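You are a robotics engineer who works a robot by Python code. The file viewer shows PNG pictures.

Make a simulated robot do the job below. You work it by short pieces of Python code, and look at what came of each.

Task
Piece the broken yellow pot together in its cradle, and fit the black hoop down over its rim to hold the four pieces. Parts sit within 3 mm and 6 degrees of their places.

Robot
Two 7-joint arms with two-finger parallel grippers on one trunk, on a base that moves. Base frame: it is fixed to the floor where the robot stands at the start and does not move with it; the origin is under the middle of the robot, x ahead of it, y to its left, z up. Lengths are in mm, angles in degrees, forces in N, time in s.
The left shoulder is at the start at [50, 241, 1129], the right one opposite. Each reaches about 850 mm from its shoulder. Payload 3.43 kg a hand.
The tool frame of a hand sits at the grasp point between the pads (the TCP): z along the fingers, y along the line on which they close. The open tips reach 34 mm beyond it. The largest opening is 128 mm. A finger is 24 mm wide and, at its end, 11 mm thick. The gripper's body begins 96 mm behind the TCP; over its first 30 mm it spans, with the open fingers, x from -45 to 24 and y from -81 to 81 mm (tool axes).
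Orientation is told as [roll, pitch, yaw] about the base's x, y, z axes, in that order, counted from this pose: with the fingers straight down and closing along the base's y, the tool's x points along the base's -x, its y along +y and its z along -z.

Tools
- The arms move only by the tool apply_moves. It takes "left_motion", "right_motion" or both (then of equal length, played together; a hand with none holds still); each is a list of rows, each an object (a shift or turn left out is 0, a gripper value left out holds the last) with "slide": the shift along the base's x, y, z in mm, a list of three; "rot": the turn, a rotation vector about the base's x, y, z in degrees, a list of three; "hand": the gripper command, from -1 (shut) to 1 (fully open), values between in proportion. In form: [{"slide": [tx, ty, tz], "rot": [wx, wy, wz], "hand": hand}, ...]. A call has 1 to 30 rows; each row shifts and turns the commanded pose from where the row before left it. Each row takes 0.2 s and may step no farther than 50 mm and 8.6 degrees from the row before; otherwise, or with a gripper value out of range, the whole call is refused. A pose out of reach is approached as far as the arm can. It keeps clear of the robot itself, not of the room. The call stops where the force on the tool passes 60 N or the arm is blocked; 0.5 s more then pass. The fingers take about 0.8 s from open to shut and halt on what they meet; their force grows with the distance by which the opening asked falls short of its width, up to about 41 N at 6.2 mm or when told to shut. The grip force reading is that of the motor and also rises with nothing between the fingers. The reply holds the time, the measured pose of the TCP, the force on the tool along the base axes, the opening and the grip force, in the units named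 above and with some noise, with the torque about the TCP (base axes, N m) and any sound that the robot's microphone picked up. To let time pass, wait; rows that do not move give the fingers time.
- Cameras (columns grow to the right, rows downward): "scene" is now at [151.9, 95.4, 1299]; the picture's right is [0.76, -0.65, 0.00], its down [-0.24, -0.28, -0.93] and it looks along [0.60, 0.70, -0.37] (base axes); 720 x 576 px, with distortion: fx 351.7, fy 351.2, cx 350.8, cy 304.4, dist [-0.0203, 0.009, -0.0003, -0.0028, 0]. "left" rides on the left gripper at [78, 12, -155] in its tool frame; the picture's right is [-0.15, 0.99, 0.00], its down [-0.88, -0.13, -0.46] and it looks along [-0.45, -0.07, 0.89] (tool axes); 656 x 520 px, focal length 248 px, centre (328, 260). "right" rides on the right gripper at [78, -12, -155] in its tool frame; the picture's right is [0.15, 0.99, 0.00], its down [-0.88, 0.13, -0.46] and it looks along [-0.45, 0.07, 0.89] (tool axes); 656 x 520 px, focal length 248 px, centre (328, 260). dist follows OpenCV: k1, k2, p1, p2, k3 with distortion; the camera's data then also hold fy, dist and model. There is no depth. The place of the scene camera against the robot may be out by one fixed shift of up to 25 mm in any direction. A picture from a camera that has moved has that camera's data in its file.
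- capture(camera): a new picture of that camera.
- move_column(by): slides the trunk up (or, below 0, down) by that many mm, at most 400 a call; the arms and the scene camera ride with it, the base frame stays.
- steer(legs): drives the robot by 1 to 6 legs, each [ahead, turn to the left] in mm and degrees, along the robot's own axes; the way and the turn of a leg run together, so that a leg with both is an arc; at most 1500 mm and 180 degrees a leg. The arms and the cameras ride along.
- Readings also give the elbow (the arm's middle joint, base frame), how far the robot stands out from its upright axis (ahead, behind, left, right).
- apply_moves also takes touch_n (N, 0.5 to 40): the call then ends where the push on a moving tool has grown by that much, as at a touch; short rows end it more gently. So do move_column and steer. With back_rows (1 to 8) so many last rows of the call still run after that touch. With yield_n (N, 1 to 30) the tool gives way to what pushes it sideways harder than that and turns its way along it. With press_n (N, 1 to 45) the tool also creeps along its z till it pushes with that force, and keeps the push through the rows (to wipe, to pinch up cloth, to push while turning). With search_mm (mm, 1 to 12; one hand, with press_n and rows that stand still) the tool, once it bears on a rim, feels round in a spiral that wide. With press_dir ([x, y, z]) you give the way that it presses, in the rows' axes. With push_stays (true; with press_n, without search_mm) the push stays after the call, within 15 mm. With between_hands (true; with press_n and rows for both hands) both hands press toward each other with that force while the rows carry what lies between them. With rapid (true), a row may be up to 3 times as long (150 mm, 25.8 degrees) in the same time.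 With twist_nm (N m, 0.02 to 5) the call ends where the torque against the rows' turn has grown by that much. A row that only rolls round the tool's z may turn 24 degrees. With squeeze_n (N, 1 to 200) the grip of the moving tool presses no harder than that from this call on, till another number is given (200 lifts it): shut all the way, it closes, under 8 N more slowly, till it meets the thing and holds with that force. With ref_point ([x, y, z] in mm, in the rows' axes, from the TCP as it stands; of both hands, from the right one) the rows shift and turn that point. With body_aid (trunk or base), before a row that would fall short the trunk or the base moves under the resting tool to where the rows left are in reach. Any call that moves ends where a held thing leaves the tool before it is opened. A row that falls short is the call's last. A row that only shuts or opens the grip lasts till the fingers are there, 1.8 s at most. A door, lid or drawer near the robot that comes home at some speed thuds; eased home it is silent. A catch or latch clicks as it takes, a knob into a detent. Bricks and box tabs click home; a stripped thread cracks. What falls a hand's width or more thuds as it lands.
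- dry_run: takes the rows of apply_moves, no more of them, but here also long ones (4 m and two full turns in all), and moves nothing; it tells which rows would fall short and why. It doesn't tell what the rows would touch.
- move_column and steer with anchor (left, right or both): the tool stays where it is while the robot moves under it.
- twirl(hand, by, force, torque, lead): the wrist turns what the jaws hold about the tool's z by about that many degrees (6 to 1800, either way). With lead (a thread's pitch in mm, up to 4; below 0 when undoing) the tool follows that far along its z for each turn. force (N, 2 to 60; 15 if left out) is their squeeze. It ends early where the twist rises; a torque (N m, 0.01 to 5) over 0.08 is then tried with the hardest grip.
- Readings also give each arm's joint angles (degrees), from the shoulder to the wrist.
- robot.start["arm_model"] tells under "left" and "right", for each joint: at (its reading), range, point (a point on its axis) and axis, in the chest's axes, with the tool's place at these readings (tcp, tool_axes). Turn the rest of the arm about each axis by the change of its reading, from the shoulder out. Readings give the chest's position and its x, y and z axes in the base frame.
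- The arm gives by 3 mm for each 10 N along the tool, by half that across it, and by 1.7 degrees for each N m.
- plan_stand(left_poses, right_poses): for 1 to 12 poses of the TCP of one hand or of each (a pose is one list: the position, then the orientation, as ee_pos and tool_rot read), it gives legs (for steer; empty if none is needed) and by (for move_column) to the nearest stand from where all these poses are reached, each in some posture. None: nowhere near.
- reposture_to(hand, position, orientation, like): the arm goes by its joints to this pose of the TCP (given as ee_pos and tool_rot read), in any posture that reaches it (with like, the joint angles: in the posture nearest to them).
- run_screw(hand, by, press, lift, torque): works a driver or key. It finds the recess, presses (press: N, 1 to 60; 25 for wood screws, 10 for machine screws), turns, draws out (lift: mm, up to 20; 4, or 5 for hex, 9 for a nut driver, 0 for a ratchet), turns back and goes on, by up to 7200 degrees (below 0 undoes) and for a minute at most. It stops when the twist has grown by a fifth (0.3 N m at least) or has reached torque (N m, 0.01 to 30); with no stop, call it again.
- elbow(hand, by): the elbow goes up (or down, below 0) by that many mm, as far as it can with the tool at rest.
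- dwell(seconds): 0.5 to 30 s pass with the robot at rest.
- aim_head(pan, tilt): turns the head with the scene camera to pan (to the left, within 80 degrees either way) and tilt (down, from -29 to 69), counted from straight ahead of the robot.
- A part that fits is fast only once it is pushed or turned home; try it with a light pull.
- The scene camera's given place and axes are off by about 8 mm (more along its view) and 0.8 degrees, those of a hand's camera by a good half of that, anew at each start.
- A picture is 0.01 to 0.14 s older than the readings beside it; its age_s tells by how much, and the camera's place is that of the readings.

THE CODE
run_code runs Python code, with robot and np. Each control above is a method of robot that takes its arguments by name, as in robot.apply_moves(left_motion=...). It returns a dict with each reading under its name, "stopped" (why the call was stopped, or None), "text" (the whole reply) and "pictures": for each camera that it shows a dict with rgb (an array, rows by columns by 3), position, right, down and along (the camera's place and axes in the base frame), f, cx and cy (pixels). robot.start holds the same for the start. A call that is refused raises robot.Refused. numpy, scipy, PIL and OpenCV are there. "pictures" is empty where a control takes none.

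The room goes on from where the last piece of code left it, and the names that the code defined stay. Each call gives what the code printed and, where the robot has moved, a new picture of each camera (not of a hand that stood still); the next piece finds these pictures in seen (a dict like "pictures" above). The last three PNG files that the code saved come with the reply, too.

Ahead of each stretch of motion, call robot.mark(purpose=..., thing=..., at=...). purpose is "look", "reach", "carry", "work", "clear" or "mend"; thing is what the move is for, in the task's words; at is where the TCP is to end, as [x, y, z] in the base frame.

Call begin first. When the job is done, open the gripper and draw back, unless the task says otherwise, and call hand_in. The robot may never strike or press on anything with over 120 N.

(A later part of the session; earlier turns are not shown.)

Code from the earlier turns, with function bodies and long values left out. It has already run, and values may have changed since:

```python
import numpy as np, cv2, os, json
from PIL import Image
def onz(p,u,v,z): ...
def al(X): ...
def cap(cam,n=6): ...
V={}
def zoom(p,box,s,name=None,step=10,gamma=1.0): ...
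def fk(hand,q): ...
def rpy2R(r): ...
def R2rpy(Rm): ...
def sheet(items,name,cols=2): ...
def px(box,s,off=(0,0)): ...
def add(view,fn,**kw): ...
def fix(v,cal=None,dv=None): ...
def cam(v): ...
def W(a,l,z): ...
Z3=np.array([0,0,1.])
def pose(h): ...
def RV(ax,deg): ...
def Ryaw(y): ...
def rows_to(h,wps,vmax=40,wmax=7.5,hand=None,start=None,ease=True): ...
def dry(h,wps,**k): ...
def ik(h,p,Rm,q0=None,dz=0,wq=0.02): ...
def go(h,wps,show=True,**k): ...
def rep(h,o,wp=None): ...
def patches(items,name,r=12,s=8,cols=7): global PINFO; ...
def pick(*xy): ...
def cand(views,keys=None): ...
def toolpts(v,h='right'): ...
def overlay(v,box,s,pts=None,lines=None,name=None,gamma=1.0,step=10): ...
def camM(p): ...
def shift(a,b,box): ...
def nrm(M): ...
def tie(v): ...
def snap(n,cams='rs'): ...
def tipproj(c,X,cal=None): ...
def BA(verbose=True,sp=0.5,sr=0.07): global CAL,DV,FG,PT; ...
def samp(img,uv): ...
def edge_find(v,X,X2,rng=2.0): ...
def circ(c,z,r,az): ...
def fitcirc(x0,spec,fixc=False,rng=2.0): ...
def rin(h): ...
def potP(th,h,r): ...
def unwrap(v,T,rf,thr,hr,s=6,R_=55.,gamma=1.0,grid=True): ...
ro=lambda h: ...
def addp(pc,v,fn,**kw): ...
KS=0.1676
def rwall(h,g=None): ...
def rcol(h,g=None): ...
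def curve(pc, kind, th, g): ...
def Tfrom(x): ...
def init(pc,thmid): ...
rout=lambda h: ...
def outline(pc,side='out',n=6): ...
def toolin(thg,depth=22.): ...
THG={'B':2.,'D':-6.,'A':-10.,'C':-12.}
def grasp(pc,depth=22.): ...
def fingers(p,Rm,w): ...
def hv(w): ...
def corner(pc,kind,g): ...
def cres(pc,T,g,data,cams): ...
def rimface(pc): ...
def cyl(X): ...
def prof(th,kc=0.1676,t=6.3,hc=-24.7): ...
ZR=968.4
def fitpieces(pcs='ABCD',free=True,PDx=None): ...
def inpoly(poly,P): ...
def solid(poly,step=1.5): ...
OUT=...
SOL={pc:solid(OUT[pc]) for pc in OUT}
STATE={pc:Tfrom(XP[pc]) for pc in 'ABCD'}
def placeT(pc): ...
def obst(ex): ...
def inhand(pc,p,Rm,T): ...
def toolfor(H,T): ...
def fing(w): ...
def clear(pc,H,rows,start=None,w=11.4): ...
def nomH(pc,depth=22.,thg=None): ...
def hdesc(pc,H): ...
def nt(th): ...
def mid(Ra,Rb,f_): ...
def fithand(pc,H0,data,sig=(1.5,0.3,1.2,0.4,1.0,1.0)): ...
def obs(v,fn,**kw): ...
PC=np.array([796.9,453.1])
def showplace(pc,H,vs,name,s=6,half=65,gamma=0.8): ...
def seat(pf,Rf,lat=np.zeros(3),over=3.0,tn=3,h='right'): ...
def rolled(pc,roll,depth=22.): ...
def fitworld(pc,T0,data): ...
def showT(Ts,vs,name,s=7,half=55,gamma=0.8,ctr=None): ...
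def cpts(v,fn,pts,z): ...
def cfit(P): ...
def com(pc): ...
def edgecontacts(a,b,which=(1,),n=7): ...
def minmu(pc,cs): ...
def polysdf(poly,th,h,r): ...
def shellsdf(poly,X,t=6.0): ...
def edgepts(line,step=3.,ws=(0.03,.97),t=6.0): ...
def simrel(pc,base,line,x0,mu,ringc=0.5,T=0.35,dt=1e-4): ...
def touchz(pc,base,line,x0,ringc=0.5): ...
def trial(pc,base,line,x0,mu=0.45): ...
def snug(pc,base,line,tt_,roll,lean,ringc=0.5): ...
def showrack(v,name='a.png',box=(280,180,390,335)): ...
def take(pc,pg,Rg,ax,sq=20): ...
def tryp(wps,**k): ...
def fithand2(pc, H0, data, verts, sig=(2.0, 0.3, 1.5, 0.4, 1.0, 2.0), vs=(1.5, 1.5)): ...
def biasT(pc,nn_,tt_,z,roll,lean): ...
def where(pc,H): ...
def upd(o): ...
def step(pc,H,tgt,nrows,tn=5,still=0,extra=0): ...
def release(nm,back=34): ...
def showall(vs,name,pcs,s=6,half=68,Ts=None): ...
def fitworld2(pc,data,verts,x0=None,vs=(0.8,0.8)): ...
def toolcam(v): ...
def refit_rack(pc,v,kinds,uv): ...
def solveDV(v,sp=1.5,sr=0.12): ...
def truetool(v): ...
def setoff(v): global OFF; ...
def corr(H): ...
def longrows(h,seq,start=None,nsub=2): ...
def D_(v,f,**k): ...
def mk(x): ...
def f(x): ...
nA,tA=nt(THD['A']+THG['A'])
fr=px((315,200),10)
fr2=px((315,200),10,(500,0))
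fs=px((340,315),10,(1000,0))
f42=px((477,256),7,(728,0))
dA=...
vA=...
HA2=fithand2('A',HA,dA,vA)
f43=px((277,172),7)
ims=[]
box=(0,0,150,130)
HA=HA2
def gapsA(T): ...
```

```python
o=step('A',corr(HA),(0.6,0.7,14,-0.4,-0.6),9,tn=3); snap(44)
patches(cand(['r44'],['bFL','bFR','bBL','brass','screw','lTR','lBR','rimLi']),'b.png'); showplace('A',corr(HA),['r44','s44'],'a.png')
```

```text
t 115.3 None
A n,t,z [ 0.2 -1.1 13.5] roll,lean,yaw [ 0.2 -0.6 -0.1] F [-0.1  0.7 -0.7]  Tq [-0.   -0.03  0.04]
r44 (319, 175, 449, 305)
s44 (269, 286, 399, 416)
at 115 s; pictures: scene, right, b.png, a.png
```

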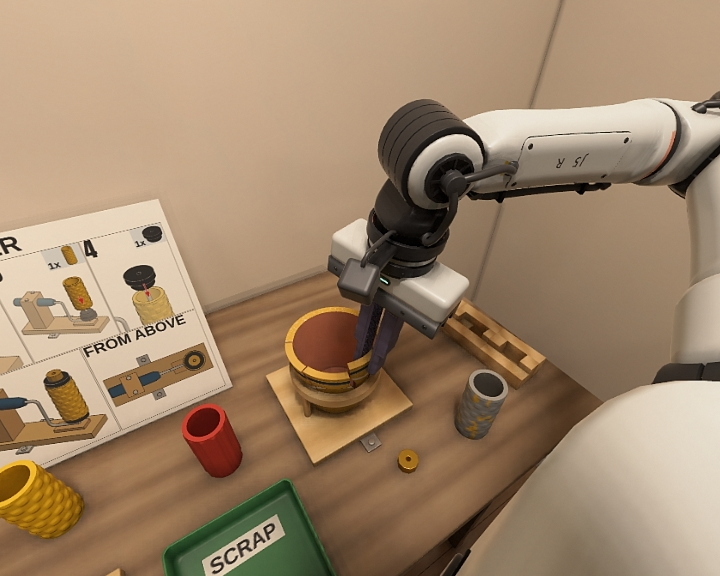

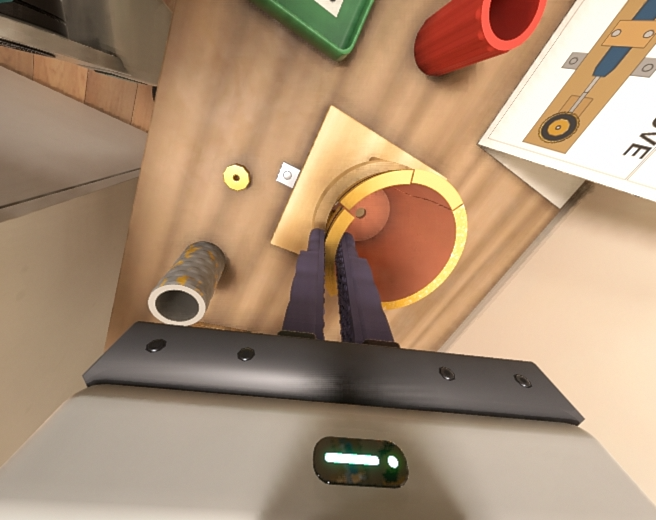

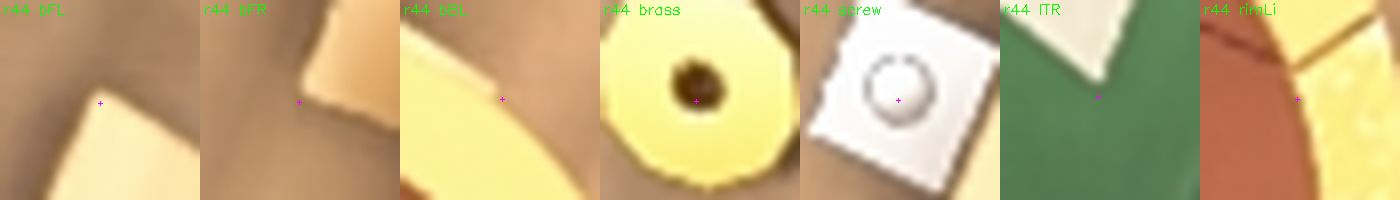

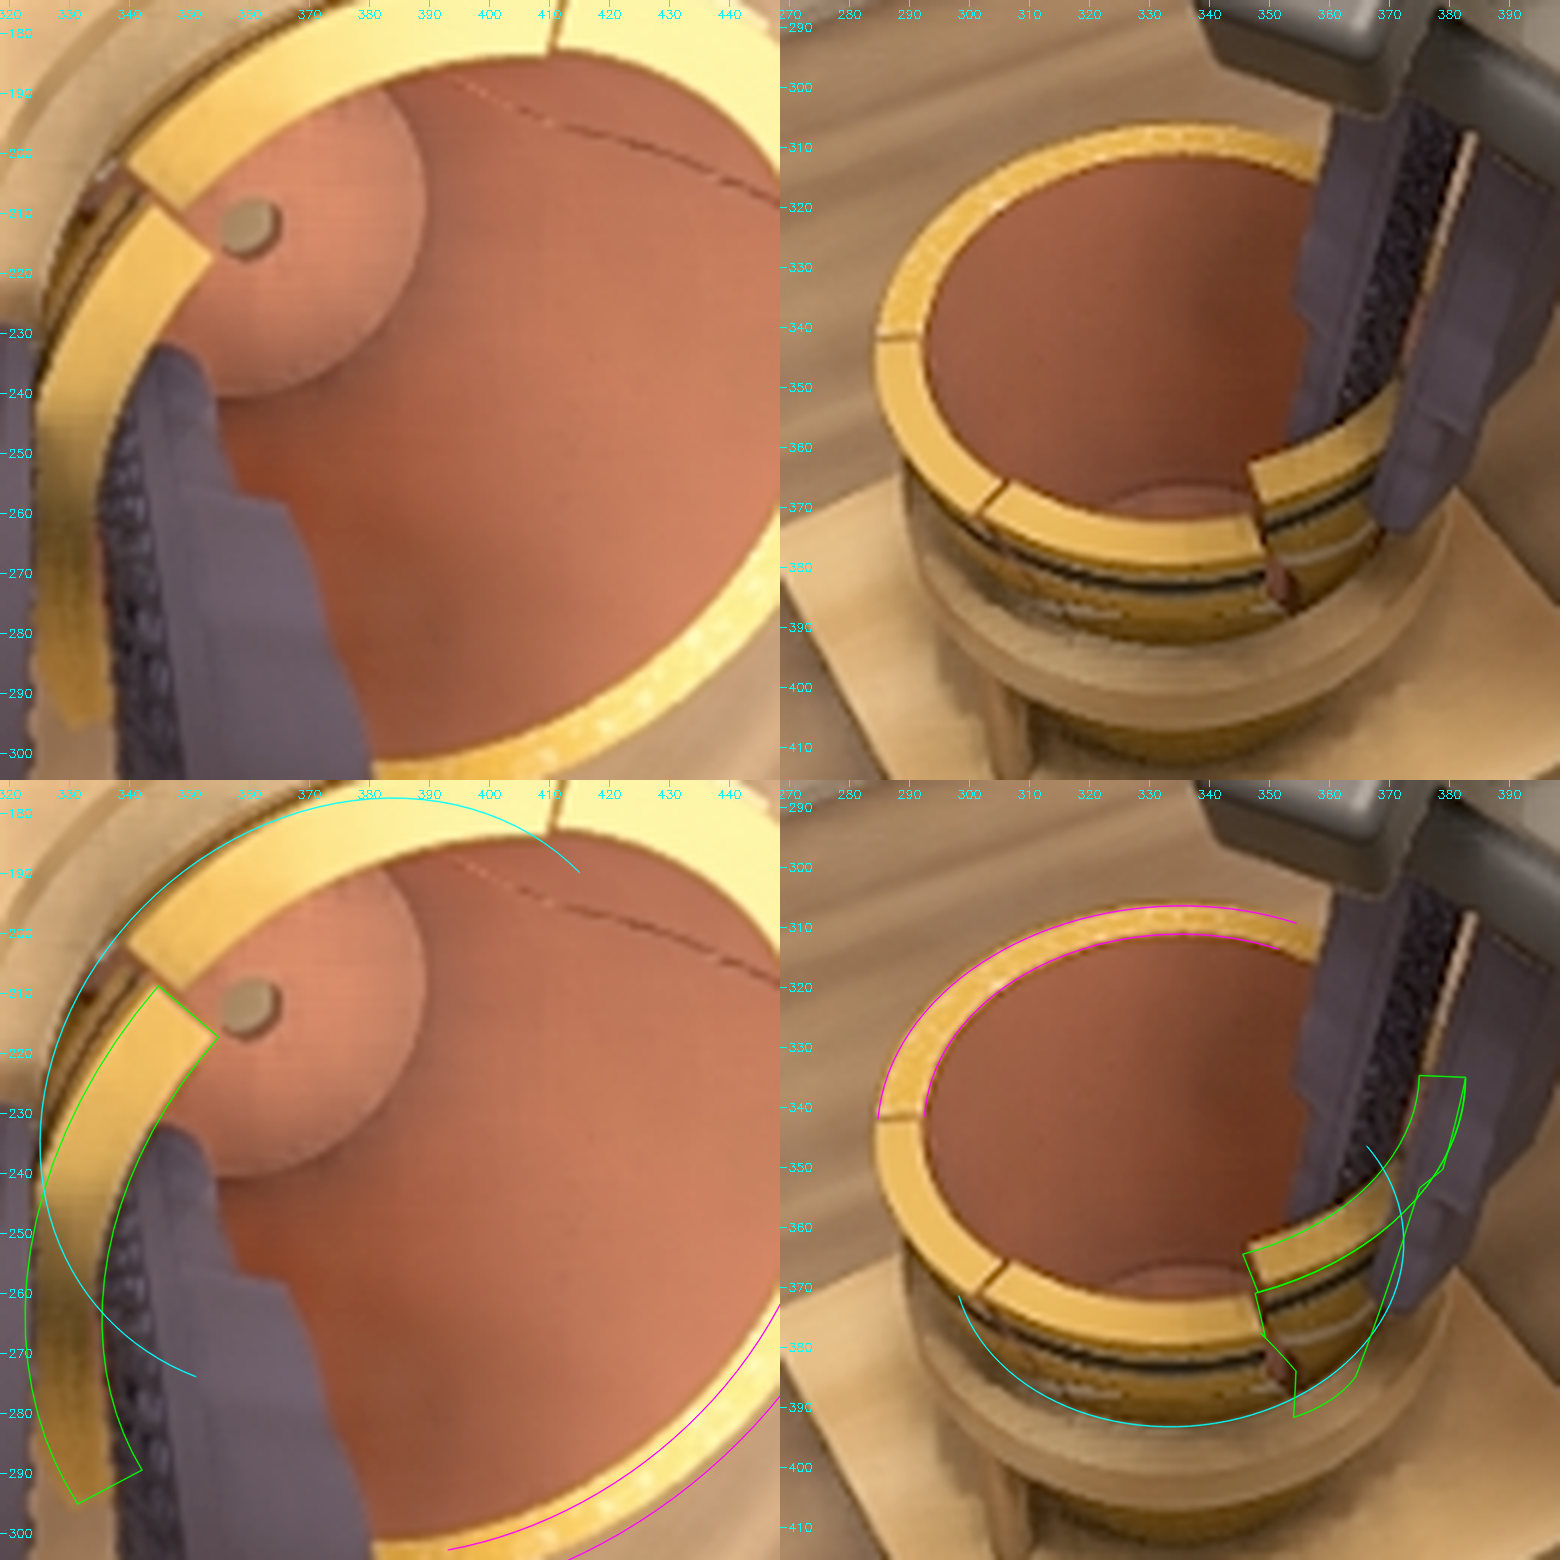

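```python
pick((98,87),(299,96),(697,86),(899,90),(1100,86),(1294,74))
solveDV('r44'); setoff('r44'); where('A',corr(HA))
f44=px((319,175),6)
for nm,uv in [('Dout',f44(127,164)),('Din',f44(182,212))]: print(nm,cyl(onz(cam('r44'),*uv,ZR)))
p,Rm=pose('right'); H=corr(HA); T=(Rm@H[0],Rm@H[1]+p)
print([cyl(T[0]@potP(np.array(float(a)),np.array(0.),np.array(65.5))+T[1]) for a in(OUT['A'][0][0],THG['A'],OUT['A'][-1][0])],gapsA(T))
for nm,uv in [('Aout',px((315,200),10)(291,85)),('Ain',px((315,200),10)(399,181)),('AoutR',px((315,200),10)(160,968))]: print(nm,cyl(onz(cam('r44'),*uv,ZR+13.9)))
```

```text
r44 DV [ 1.98 -0.46  1.46  0.04  0.08 -0.01] res [ 0.1  0.5  0.1  0.3  0.1 -0.7  0.   0.2 -0.  -0.3 -0.4 -0.2] tcp offset [ 1.8 -0.4  1.4]
A n,t,z [ 1.2  0.4 15.4] roll,lean,yaw [ 0.2 -0.6 -0.1] F [-0.1  0.7 -0.7]  Tq [-0.   -0.03  0.04]
Dout [223.8   0.   66.3]
Din [223.9   0.   56.5]
[array([223.9,  15.2,  66.1]), array([257.3,  15.5,  66.5]), array([291.2,  15.5,  66.6])] [2.  1.4 0.7]
Aout [224.4  13.9  65.9]
Ain [224.7  13.9  54.9]
AoutR [293.4  13.9  67.4]
at 115 s; pictures: none, as the robot has not moved
```

```python
o=step('A',corr(HA),(0.0,0.6,4,-0.2,-0.8),5,tn=3); snap(45)
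patches(cand(['r45'],['bFL','bFR','brass','screw','lTR','rimLi']),'b.png'); showall(['r45','s45'],'a.png','BCD')
```

```text
t 116.7 None
A n,t,z [-1.   1.8  5.7] roll,lean,yaw [-0.6 -0.5 -0.1] F [-0.2  0.1 -0.3]  Tq [0.01 0.01 0.01]
r45 (302, 159, 482, 339) 4.533333333333333
s45 (266, 276, 402, 412) 6.0
at 117 s; pictures: scene, right, b.png, a.png
```

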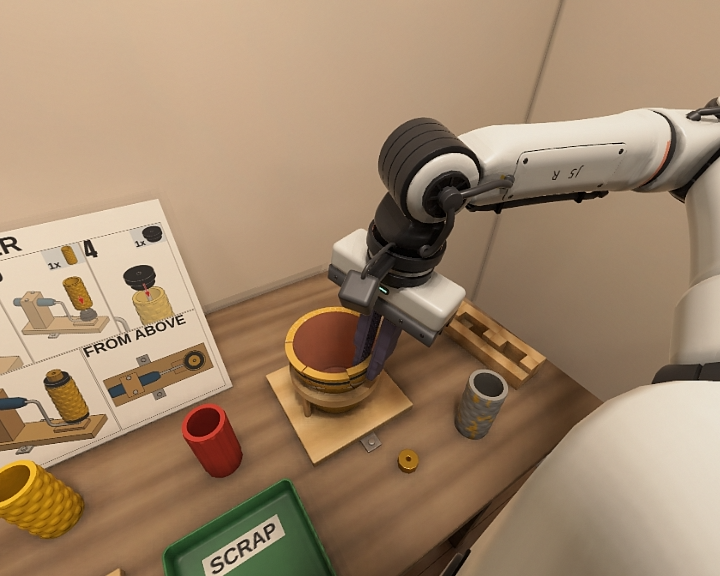

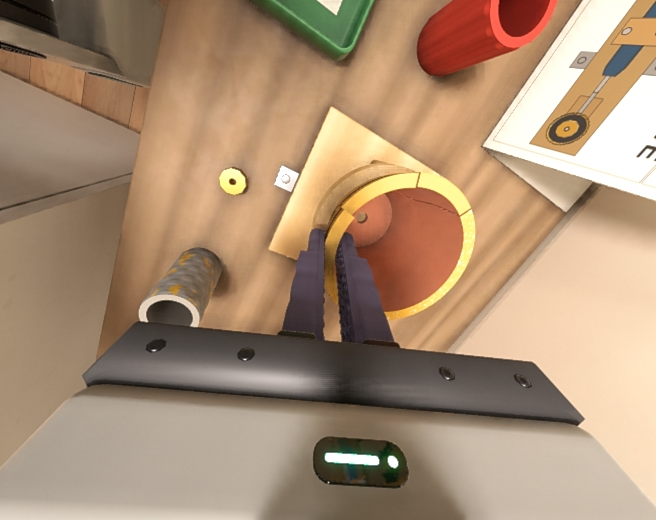

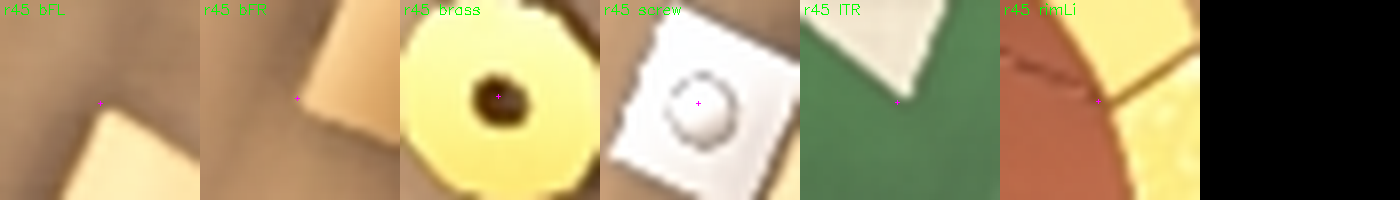

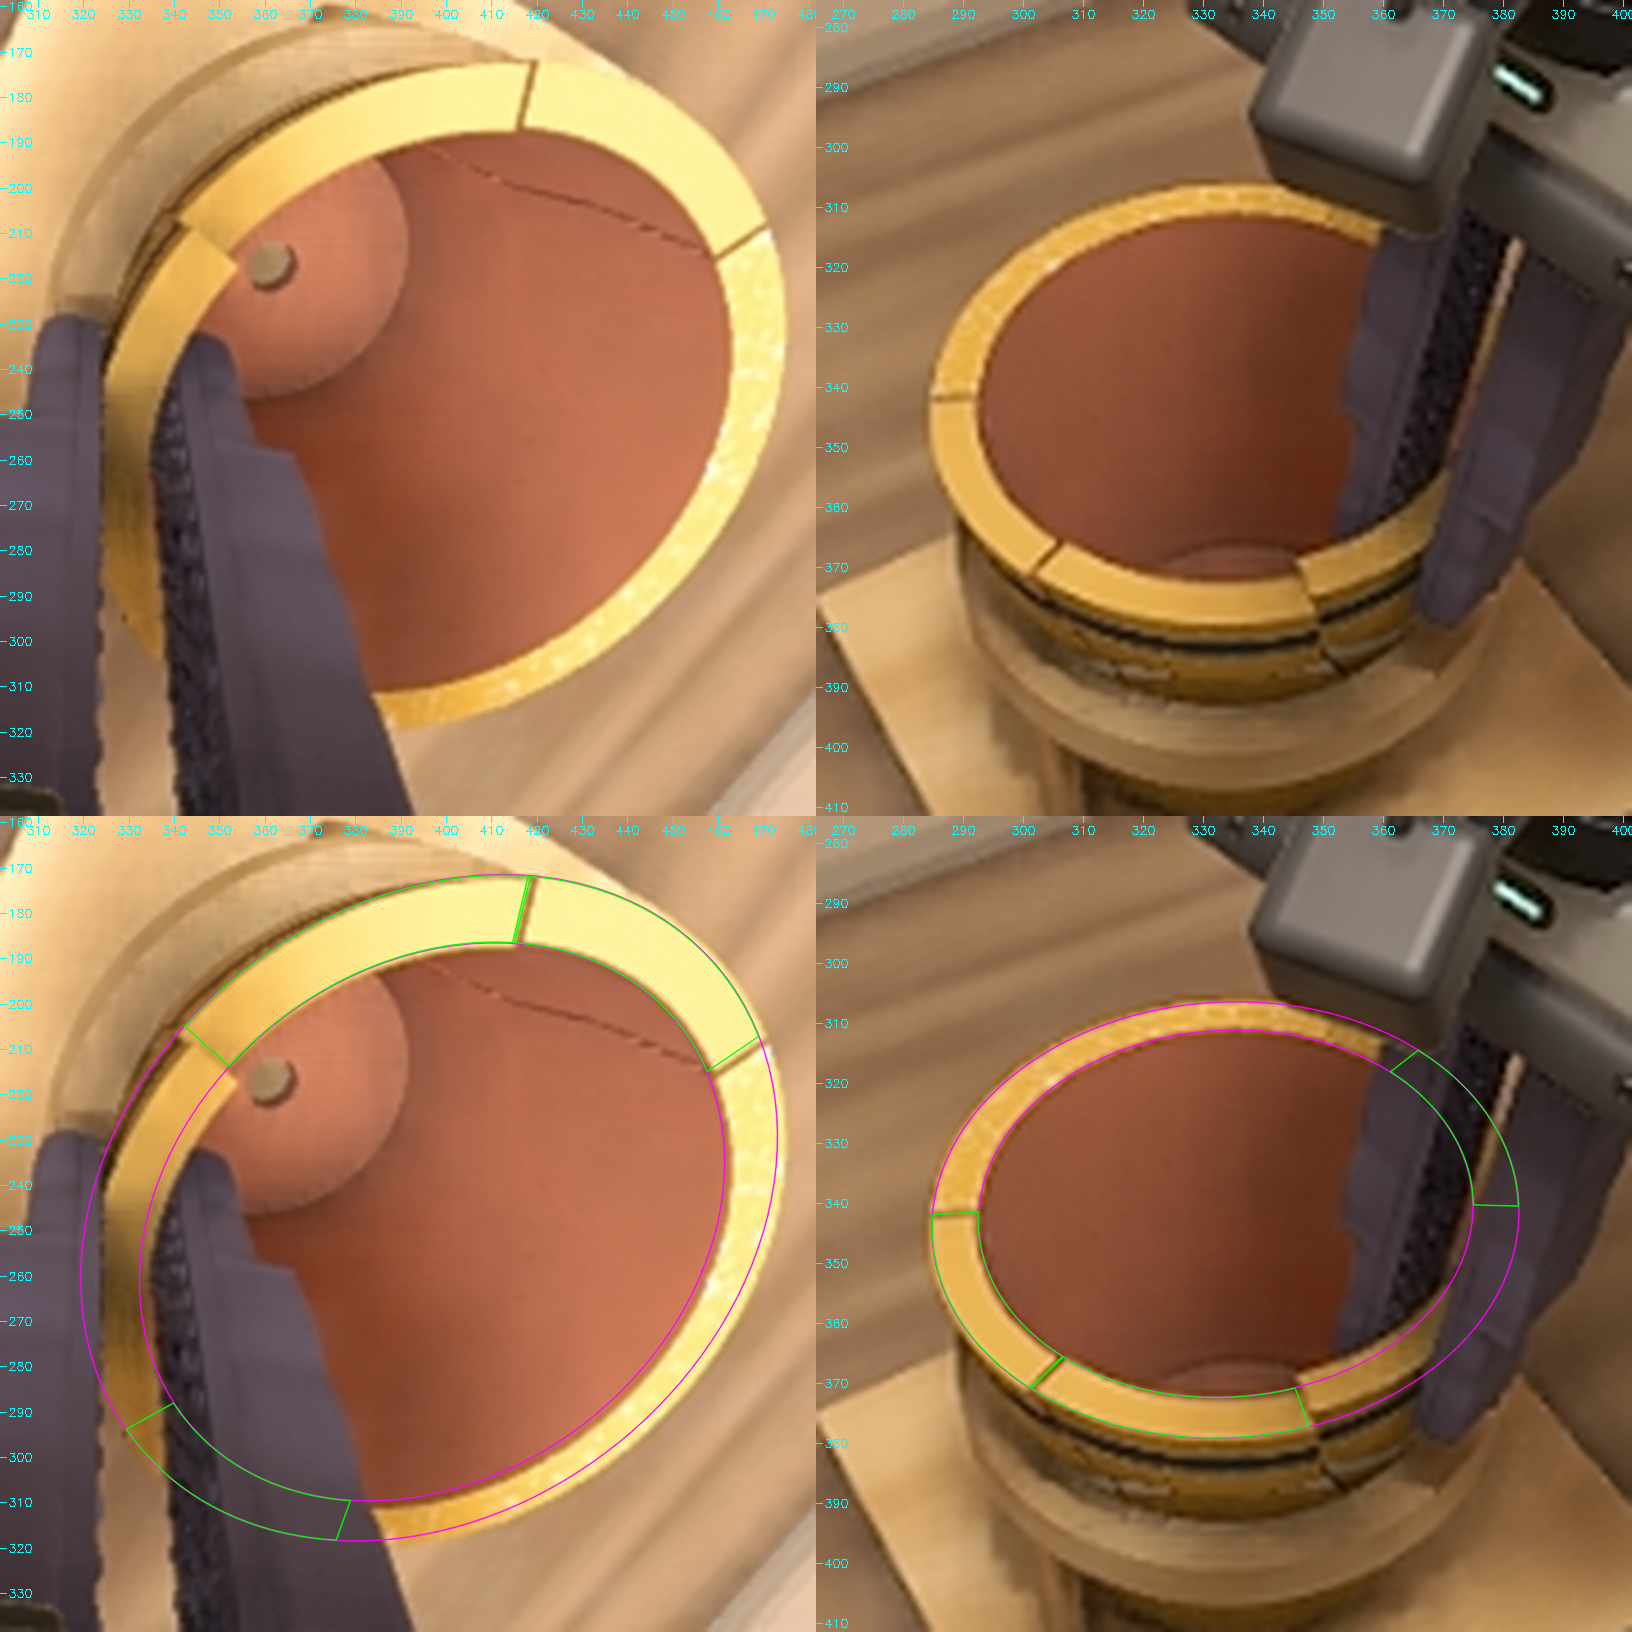

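```python
pick((106,104),(300,105),(500,102),(702,111),(908,103),(1112,110))
solveDV('r45'); setoff('r45'); where('A',corr(HA))
Image.fromarray(np.hstack([zoom(V['r45'],(315,190,375,310),10,gamma=.7),zoom(V['r44'],(315,190,375,310),10,gamma=.7)])).save('a.png')
```

```text
r45 DV [-0.29 -0.42 -1.55 -0.01  0.03  0.03] res [ 0.   0.   0.2  0.4 -0.  -0.   0.1 -0.   0.1 -0.3 -0.4 -0.1] tcp offset [-0.4 -0.4 -1.6]
A n,t,z [-0.5 -0.3  2.8] roll,lean,yaw [-0.6 -0.5 -0.1] F [-0.2  0.1 -0.3]  Tq [0.01 0.01 0.01]
at 117 s; pictures: a.png
```

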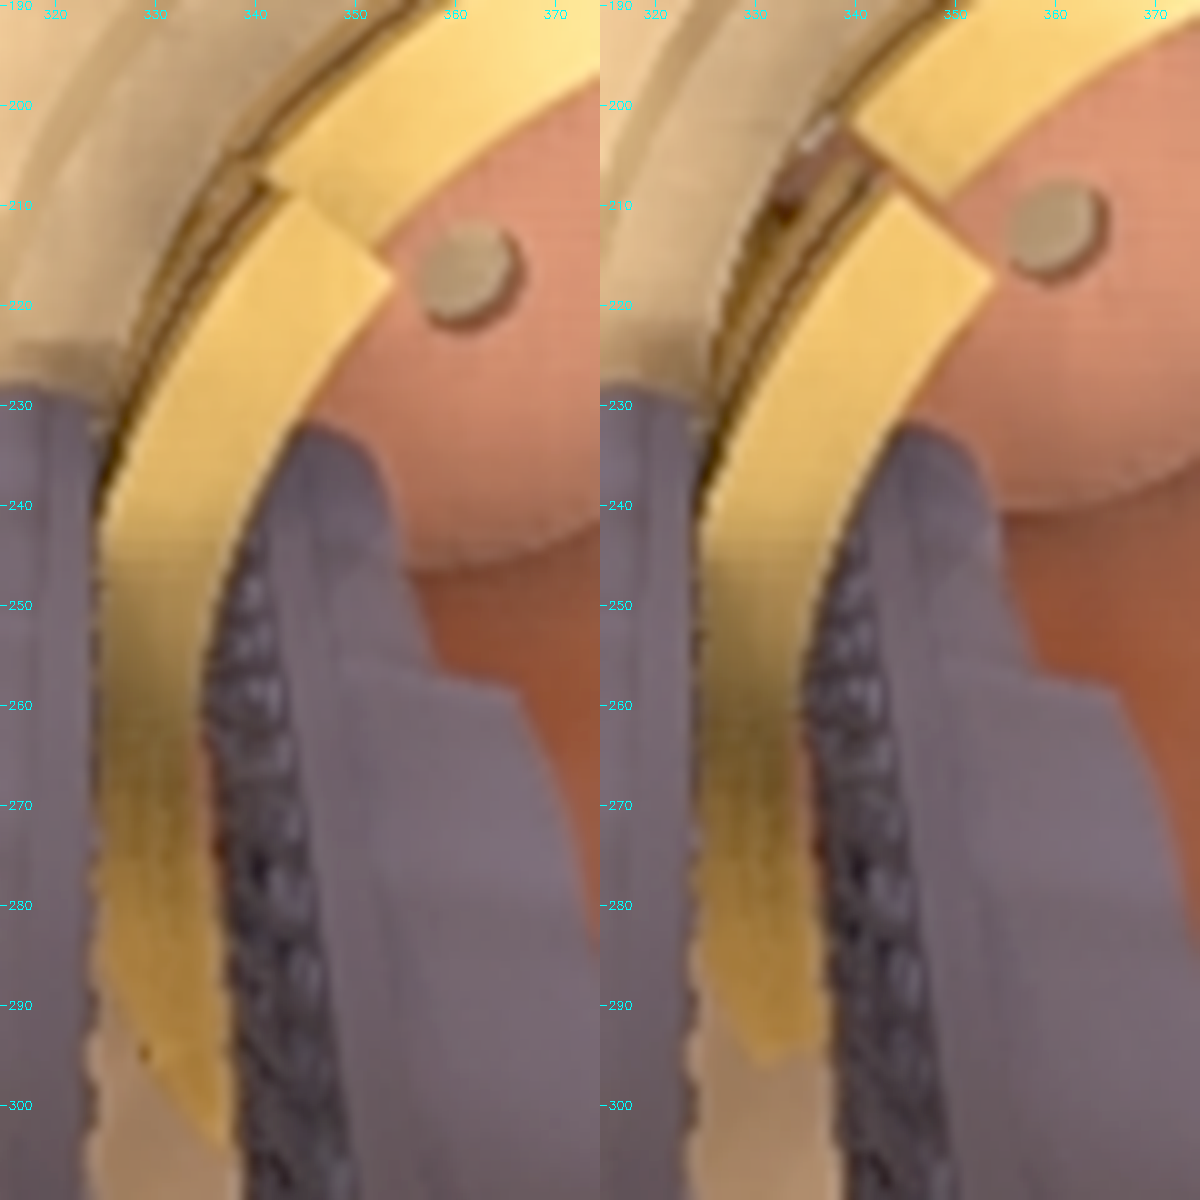

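```python
d=(0.5*nA+0.7*tA-3.4*Z3)/4
o=upd(robot.apply_moves(right_motion=[{'slide':[float(x) for x in d]}]*4+[{}]*4,touch_n=7)); print(o['t'],o['stopped']); where('A',corr(HA)); snap(46)
patches(cand(['r46'],['bFL','bFR','brass','screw','lTR','rimLi']),'b.png'); showall(['r46','s46'],'a.png','BCD')
```

```text
118.5 None
A n,t,z [ 1.1 -0.4 -1.8] roll,lean,yaw [-0.6 -0.4 -0.1] F [-0.8 -1.1  1.5] mean Tq [-0.02  0.06  0.01]
r46 (306, 161, 486, 341) 4.533333333333333
s46 (266, 277, 402, 413) 6.0
at 119 s; pictures: scene, b.png, a.png
```

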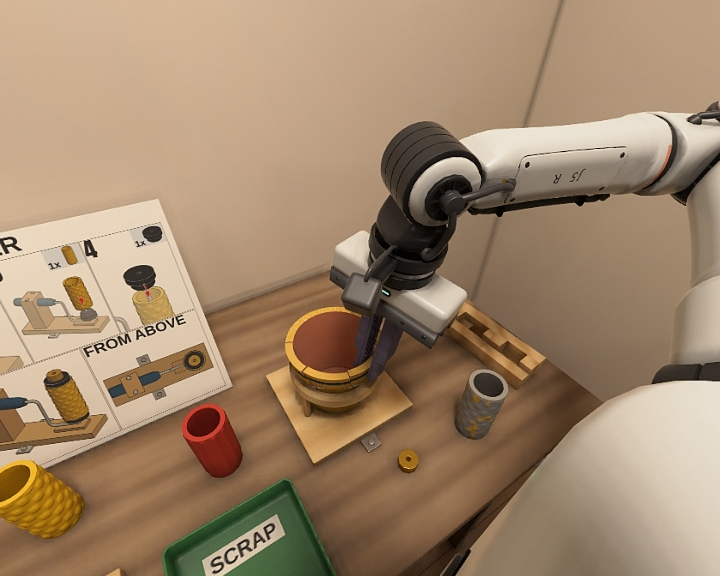

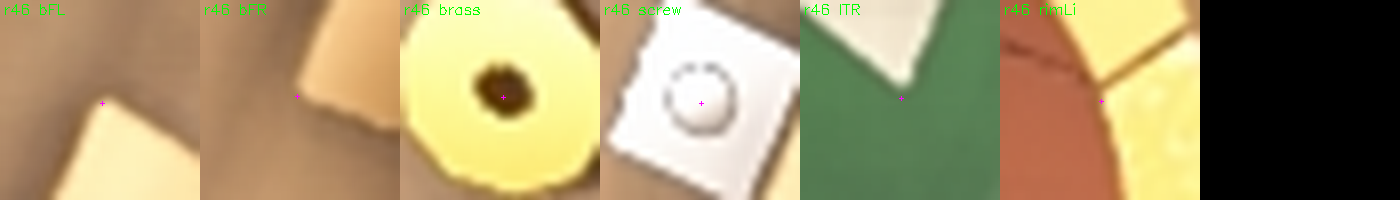

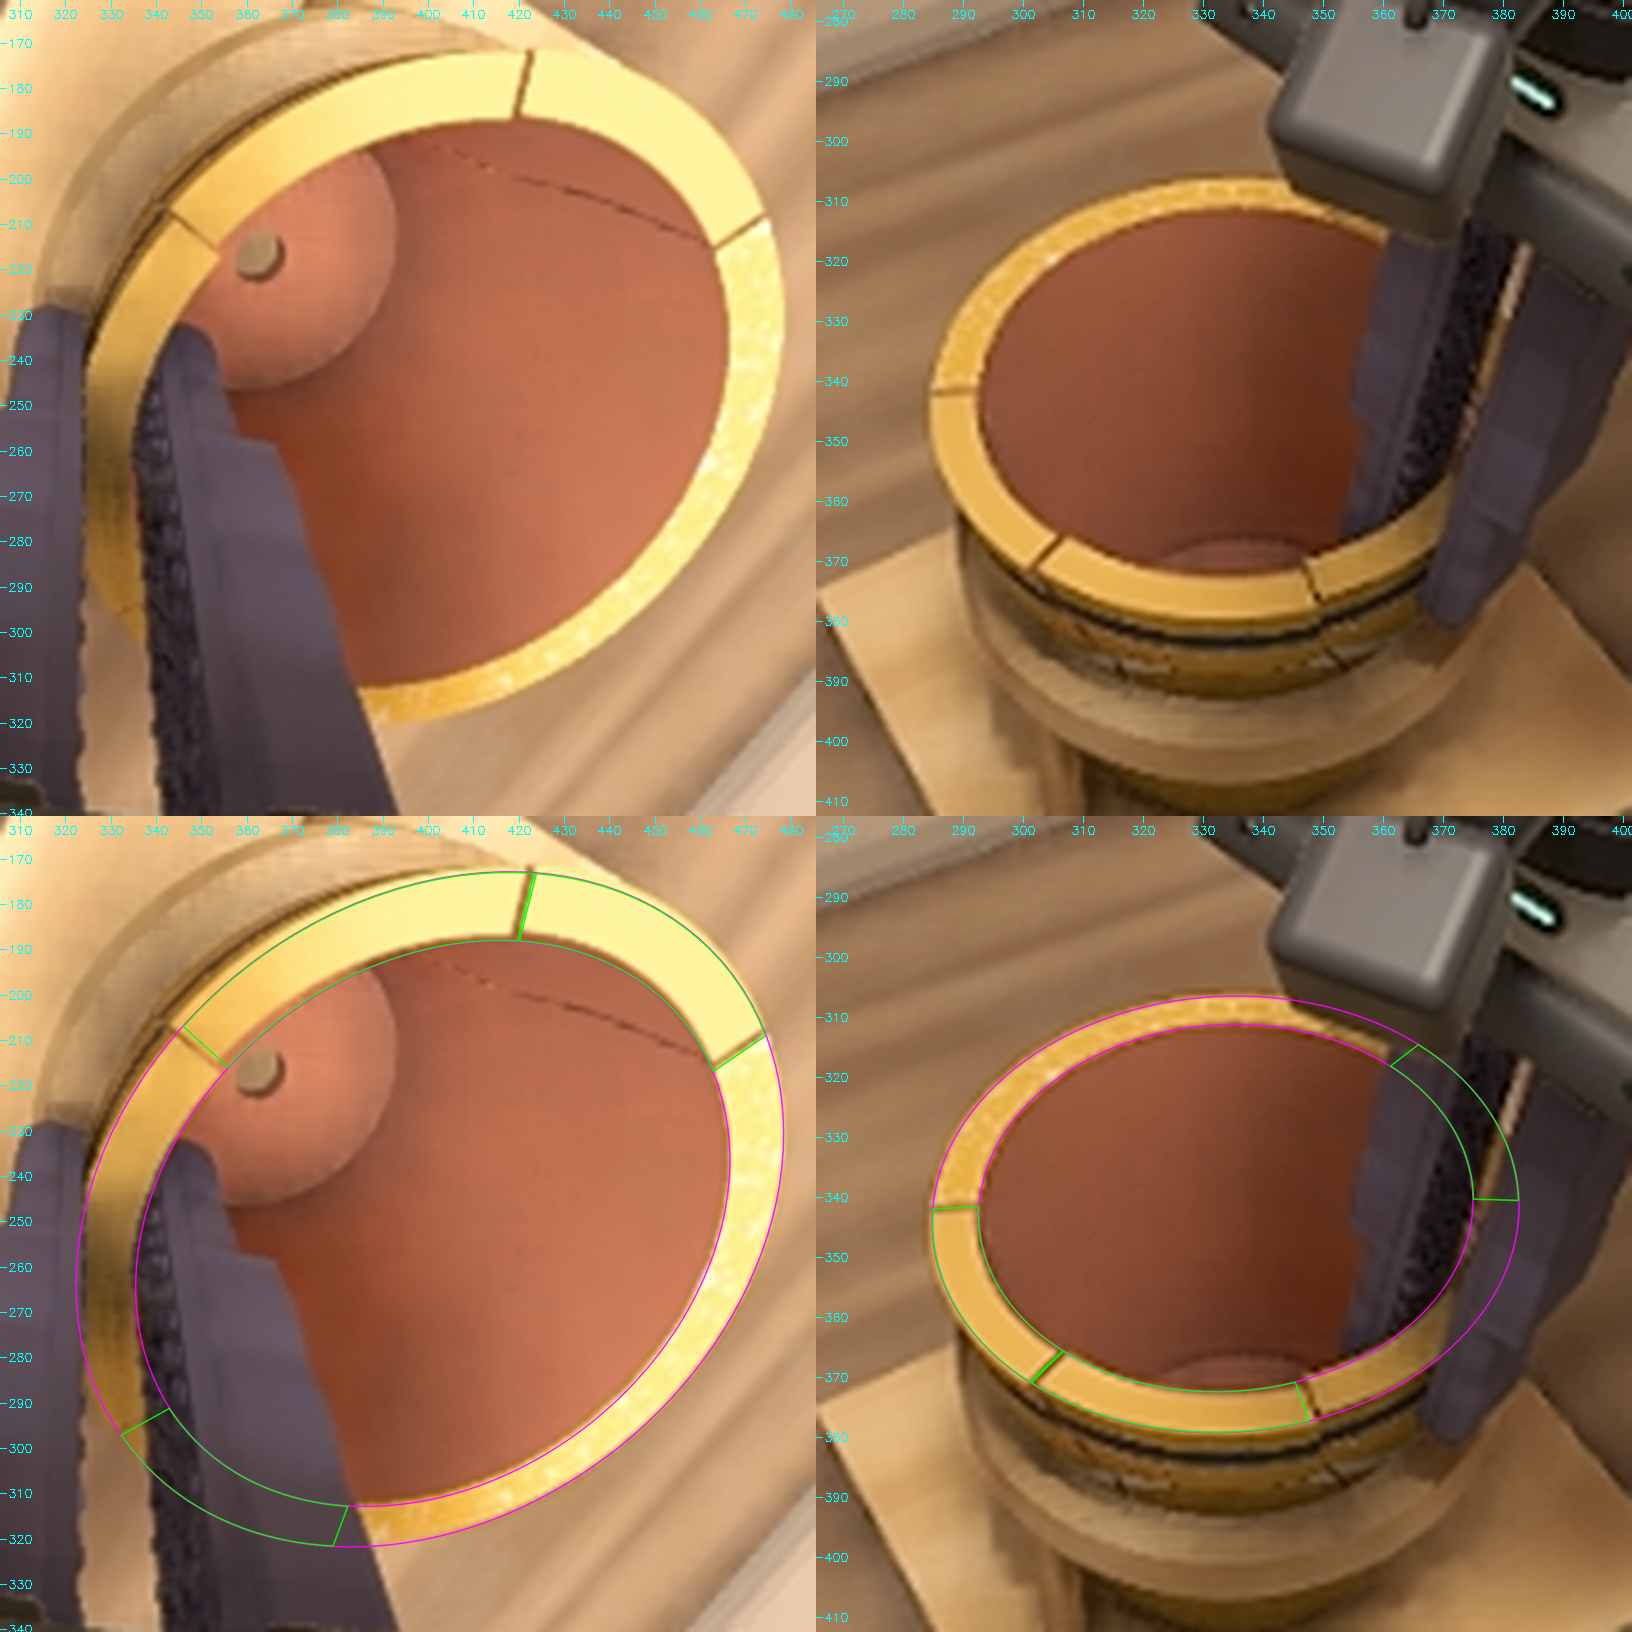

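```python
pick((105,95),(297,96),(504,90),(700,98),(906,94),(1098,91)); solveDV('r46'); setoff('r46'); where('A',corr(HA))
p,_=pose('right'); robot.mark(purpose="work",thing="fourth pot piece",at=[float(x) for x in p-1.3*Z3])
d=(0.1*nA-1.3*Z3)/2
o=upd(robot.apply_moves(right_motion=[{'slide':[float(x) for x in d]}]*2+[{}]*4)); print(o['t'],o['stopped']); where('A',corr(HA)); snap(47)
Image.fromarray(np.vstack([np.hstack([zoom(V[v],(315,190,405,310),8,gamma=.7) for v in('r46','r47')]),np.hstack([zoom(V[v],(290,340,380,400),8,gamma=.7) for v in('s46','s47')])])).save('a.png')
```

```text
r46 DV [ 0.9  -0.28  0.61  0.01  0.04  0.06] res [ 0.2  0.3 -0.2  0.4  0.  -0.7  0.   0.1  0.3 -0.1 -0.4 -0.1] tcp offset [ 0.8 -0.2  0.6]
A n,t,z [0.6 0.7 0.3] roll,lean,yaw [-0.6 -0.4 -0.1] F [-0.8 -1.1  1.5] mean Tq [-0.02  0.06  0.01]
119.8 None
A n,t,z [0.4 0.8 0.3] roll,lean,yaw [-0.6 -0.4  0. ] F [ 0.4 -1.7  3. ] mean Tq [-0.04  0.03 -0.01]
at 120 s; pictures: scene, a.png
```

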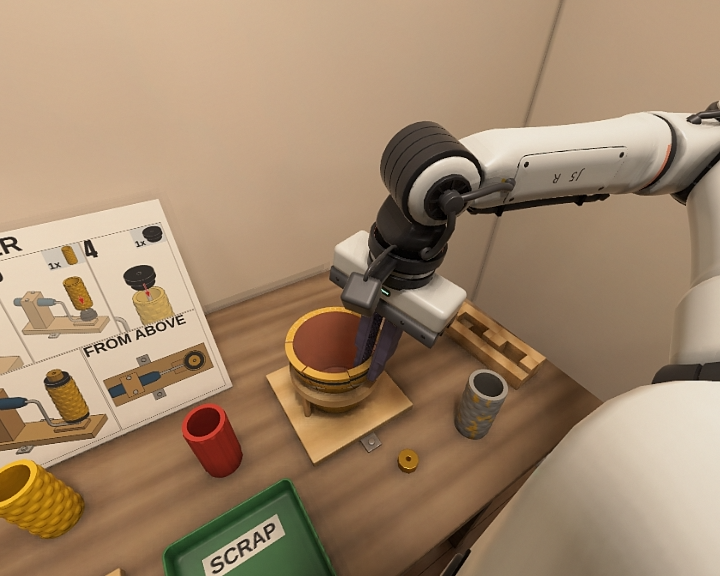

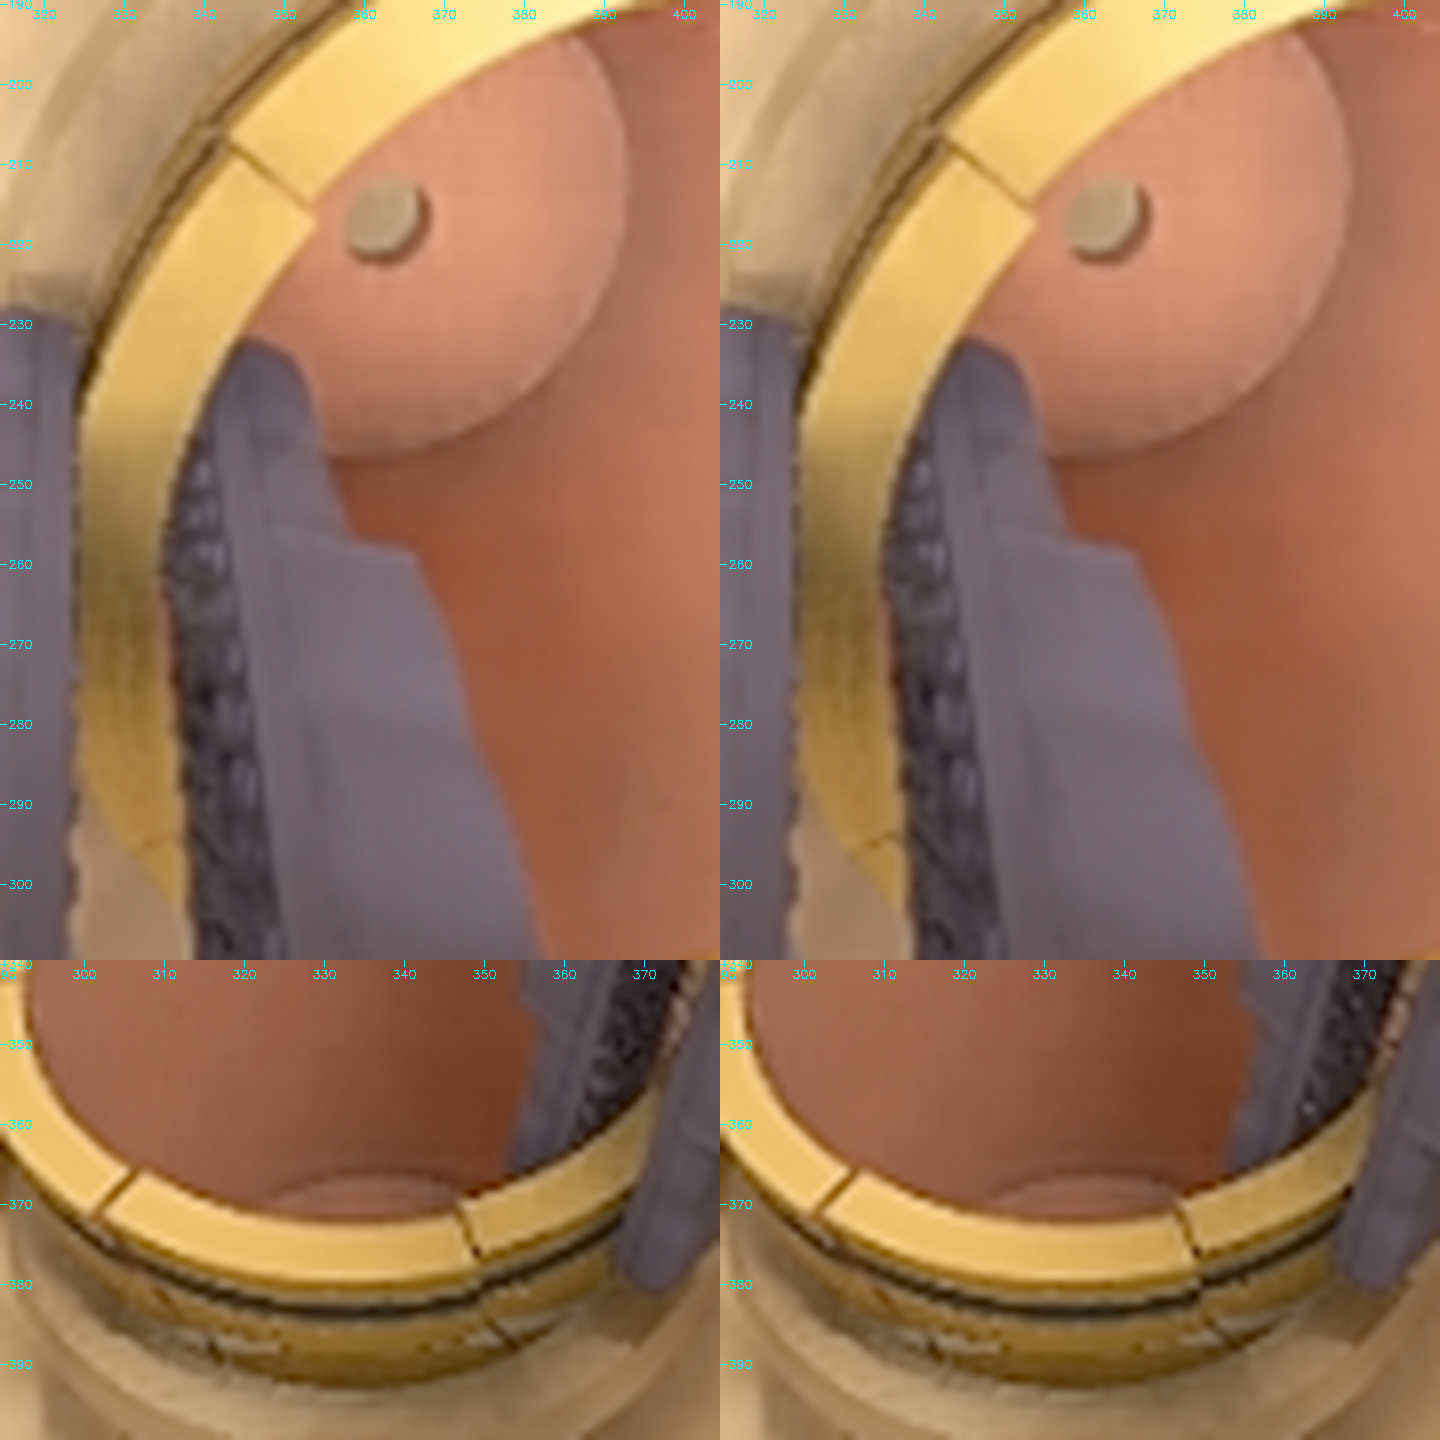

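```python
d=(0.2*nA-0.5*tA-1.1*Z3)/2
o=upd(robot.apply_moves(right_motion=[{'slide':[float(x) for x in d]}]*2+[{}]*4)); print(o['t'],o['stopped']); where('A',corr(HA)); snap(48)
Image.fromarray(np.vstack([np.hstack([zoom(V[v],(315,190,405,310),8,gamma=.7) for v in('r47','r48')]),np.hstack([zoom(V[v],(290,340,380,400),8,gamma=.7) for v in('s47','s48')])])).save('a.png')
```

```text
121.1 None
A n,t,z [0.5 0.7 0. ] roll,lean,yaw [-0.5 -0.3 -0.3] F [ 0.6 -0.6  7.6] mean Tq [0.08 0.09 0.  ]
at 121 s; pictures: scene, a.png
```

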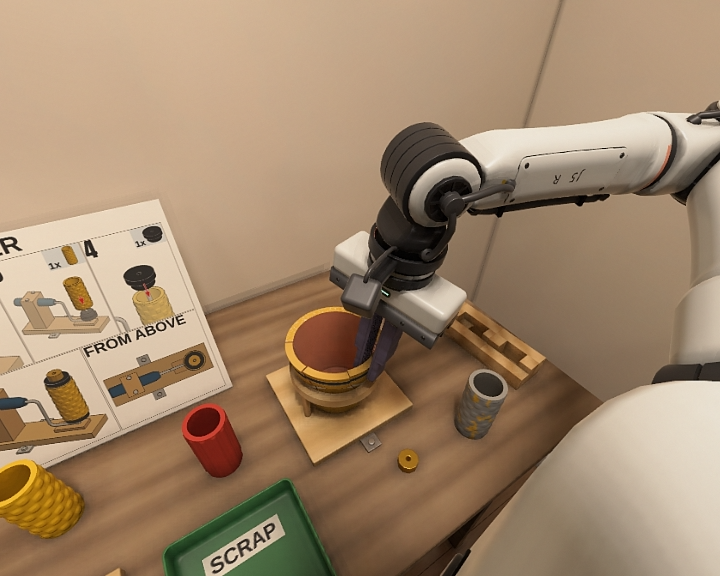

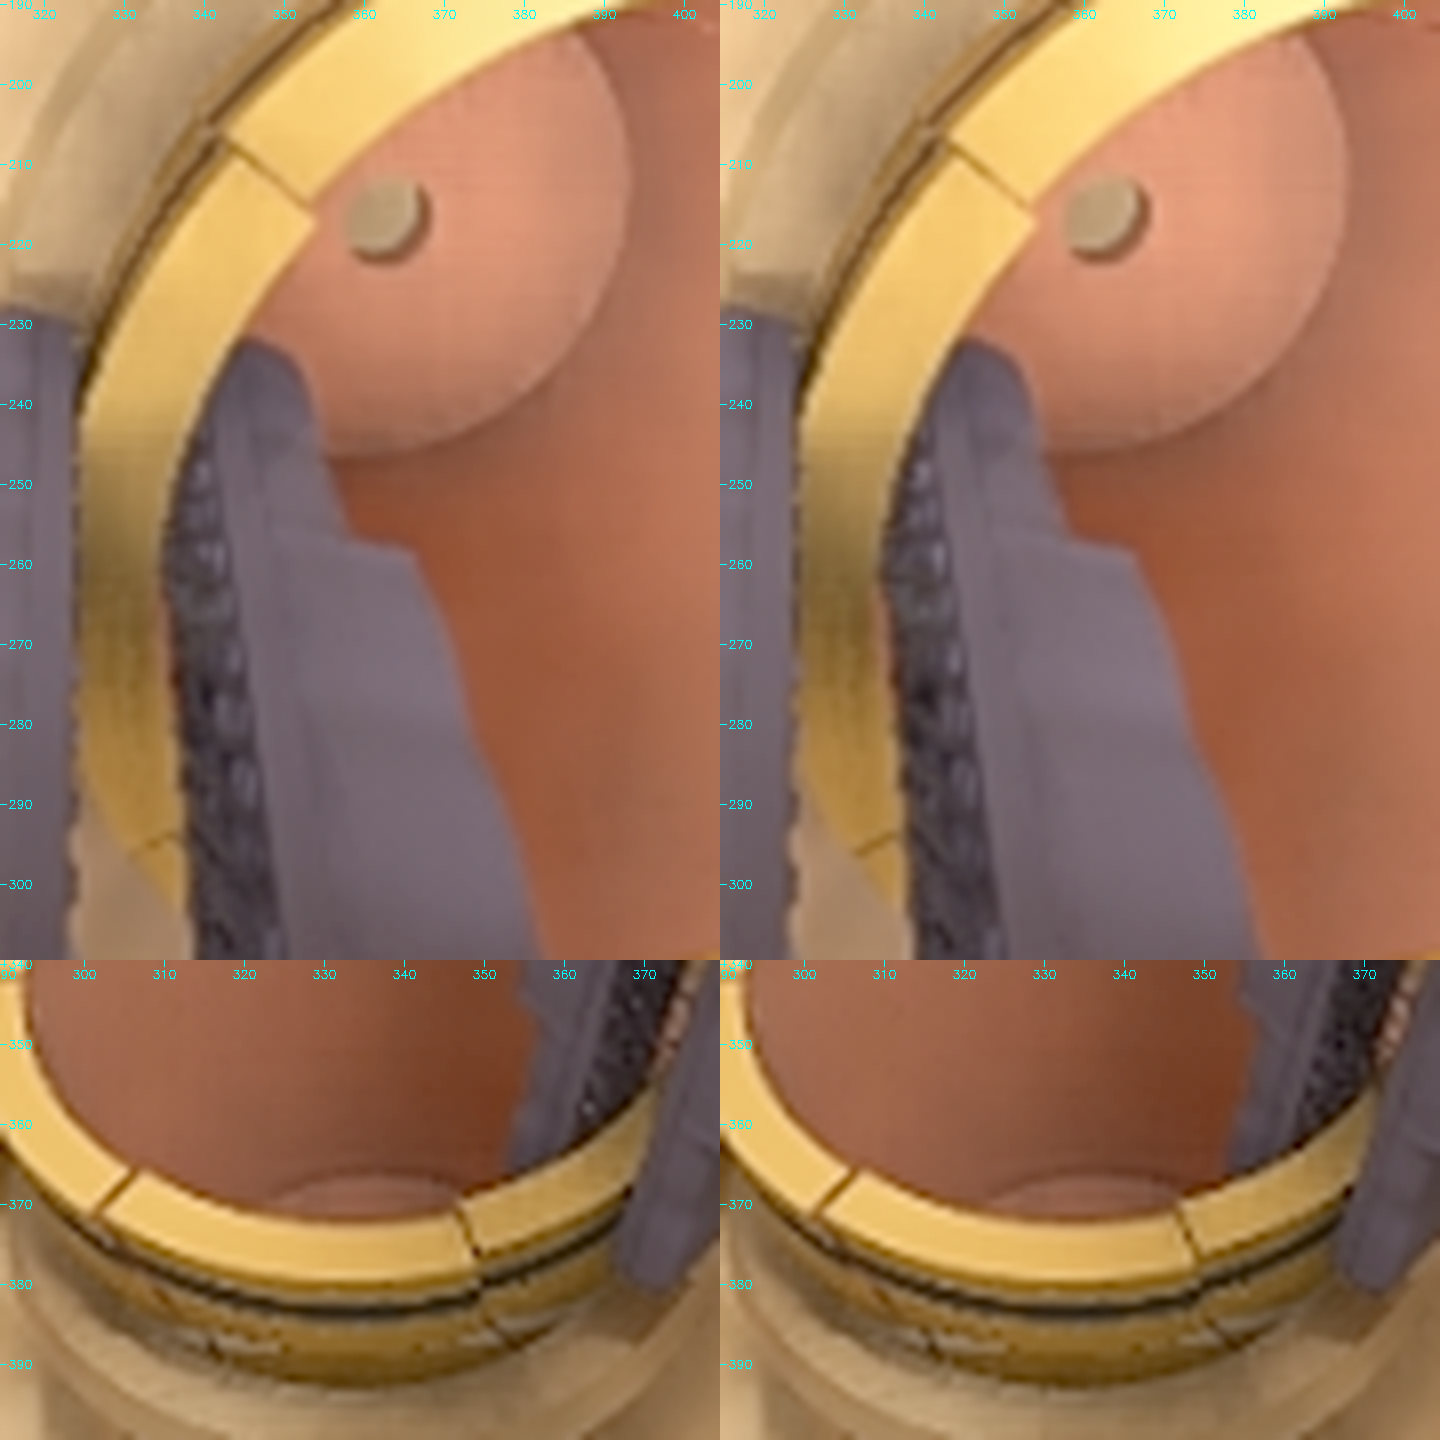

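```python
release("fourth pot piece",back=40); snap(49); STATE['A']=placeT('A'); showall(['r49','s49'],'a.png','BCDA')
patches(cand(['r49'],['bFL','bFR','bBL','brass','screw','lTR','rimLi']),'b.png')
```

```text
t=123.8 stop=None pos=[ 784.   385.6 1020.3] rpy=[8.9, 1.3, -13.7] F=[0.5, 0.6, 0.2] T=[0.02, -0.01, -0.04] w=29.8 g=0.0 q=[-44.6, 99.6, 62.0, 139.4, -79.0, 89.6, -35.1] chest=[410.5, 168.8, 1173.8]
  | right joints allow a turn about the tool's z of: [200.0, -130.0]
r49 (297, 143, 477, 323) 4.533333333333333
s49 (266, 276, 402, 412) 6.0
at 124 s; pictures: scene, right, a.png, b.png
```

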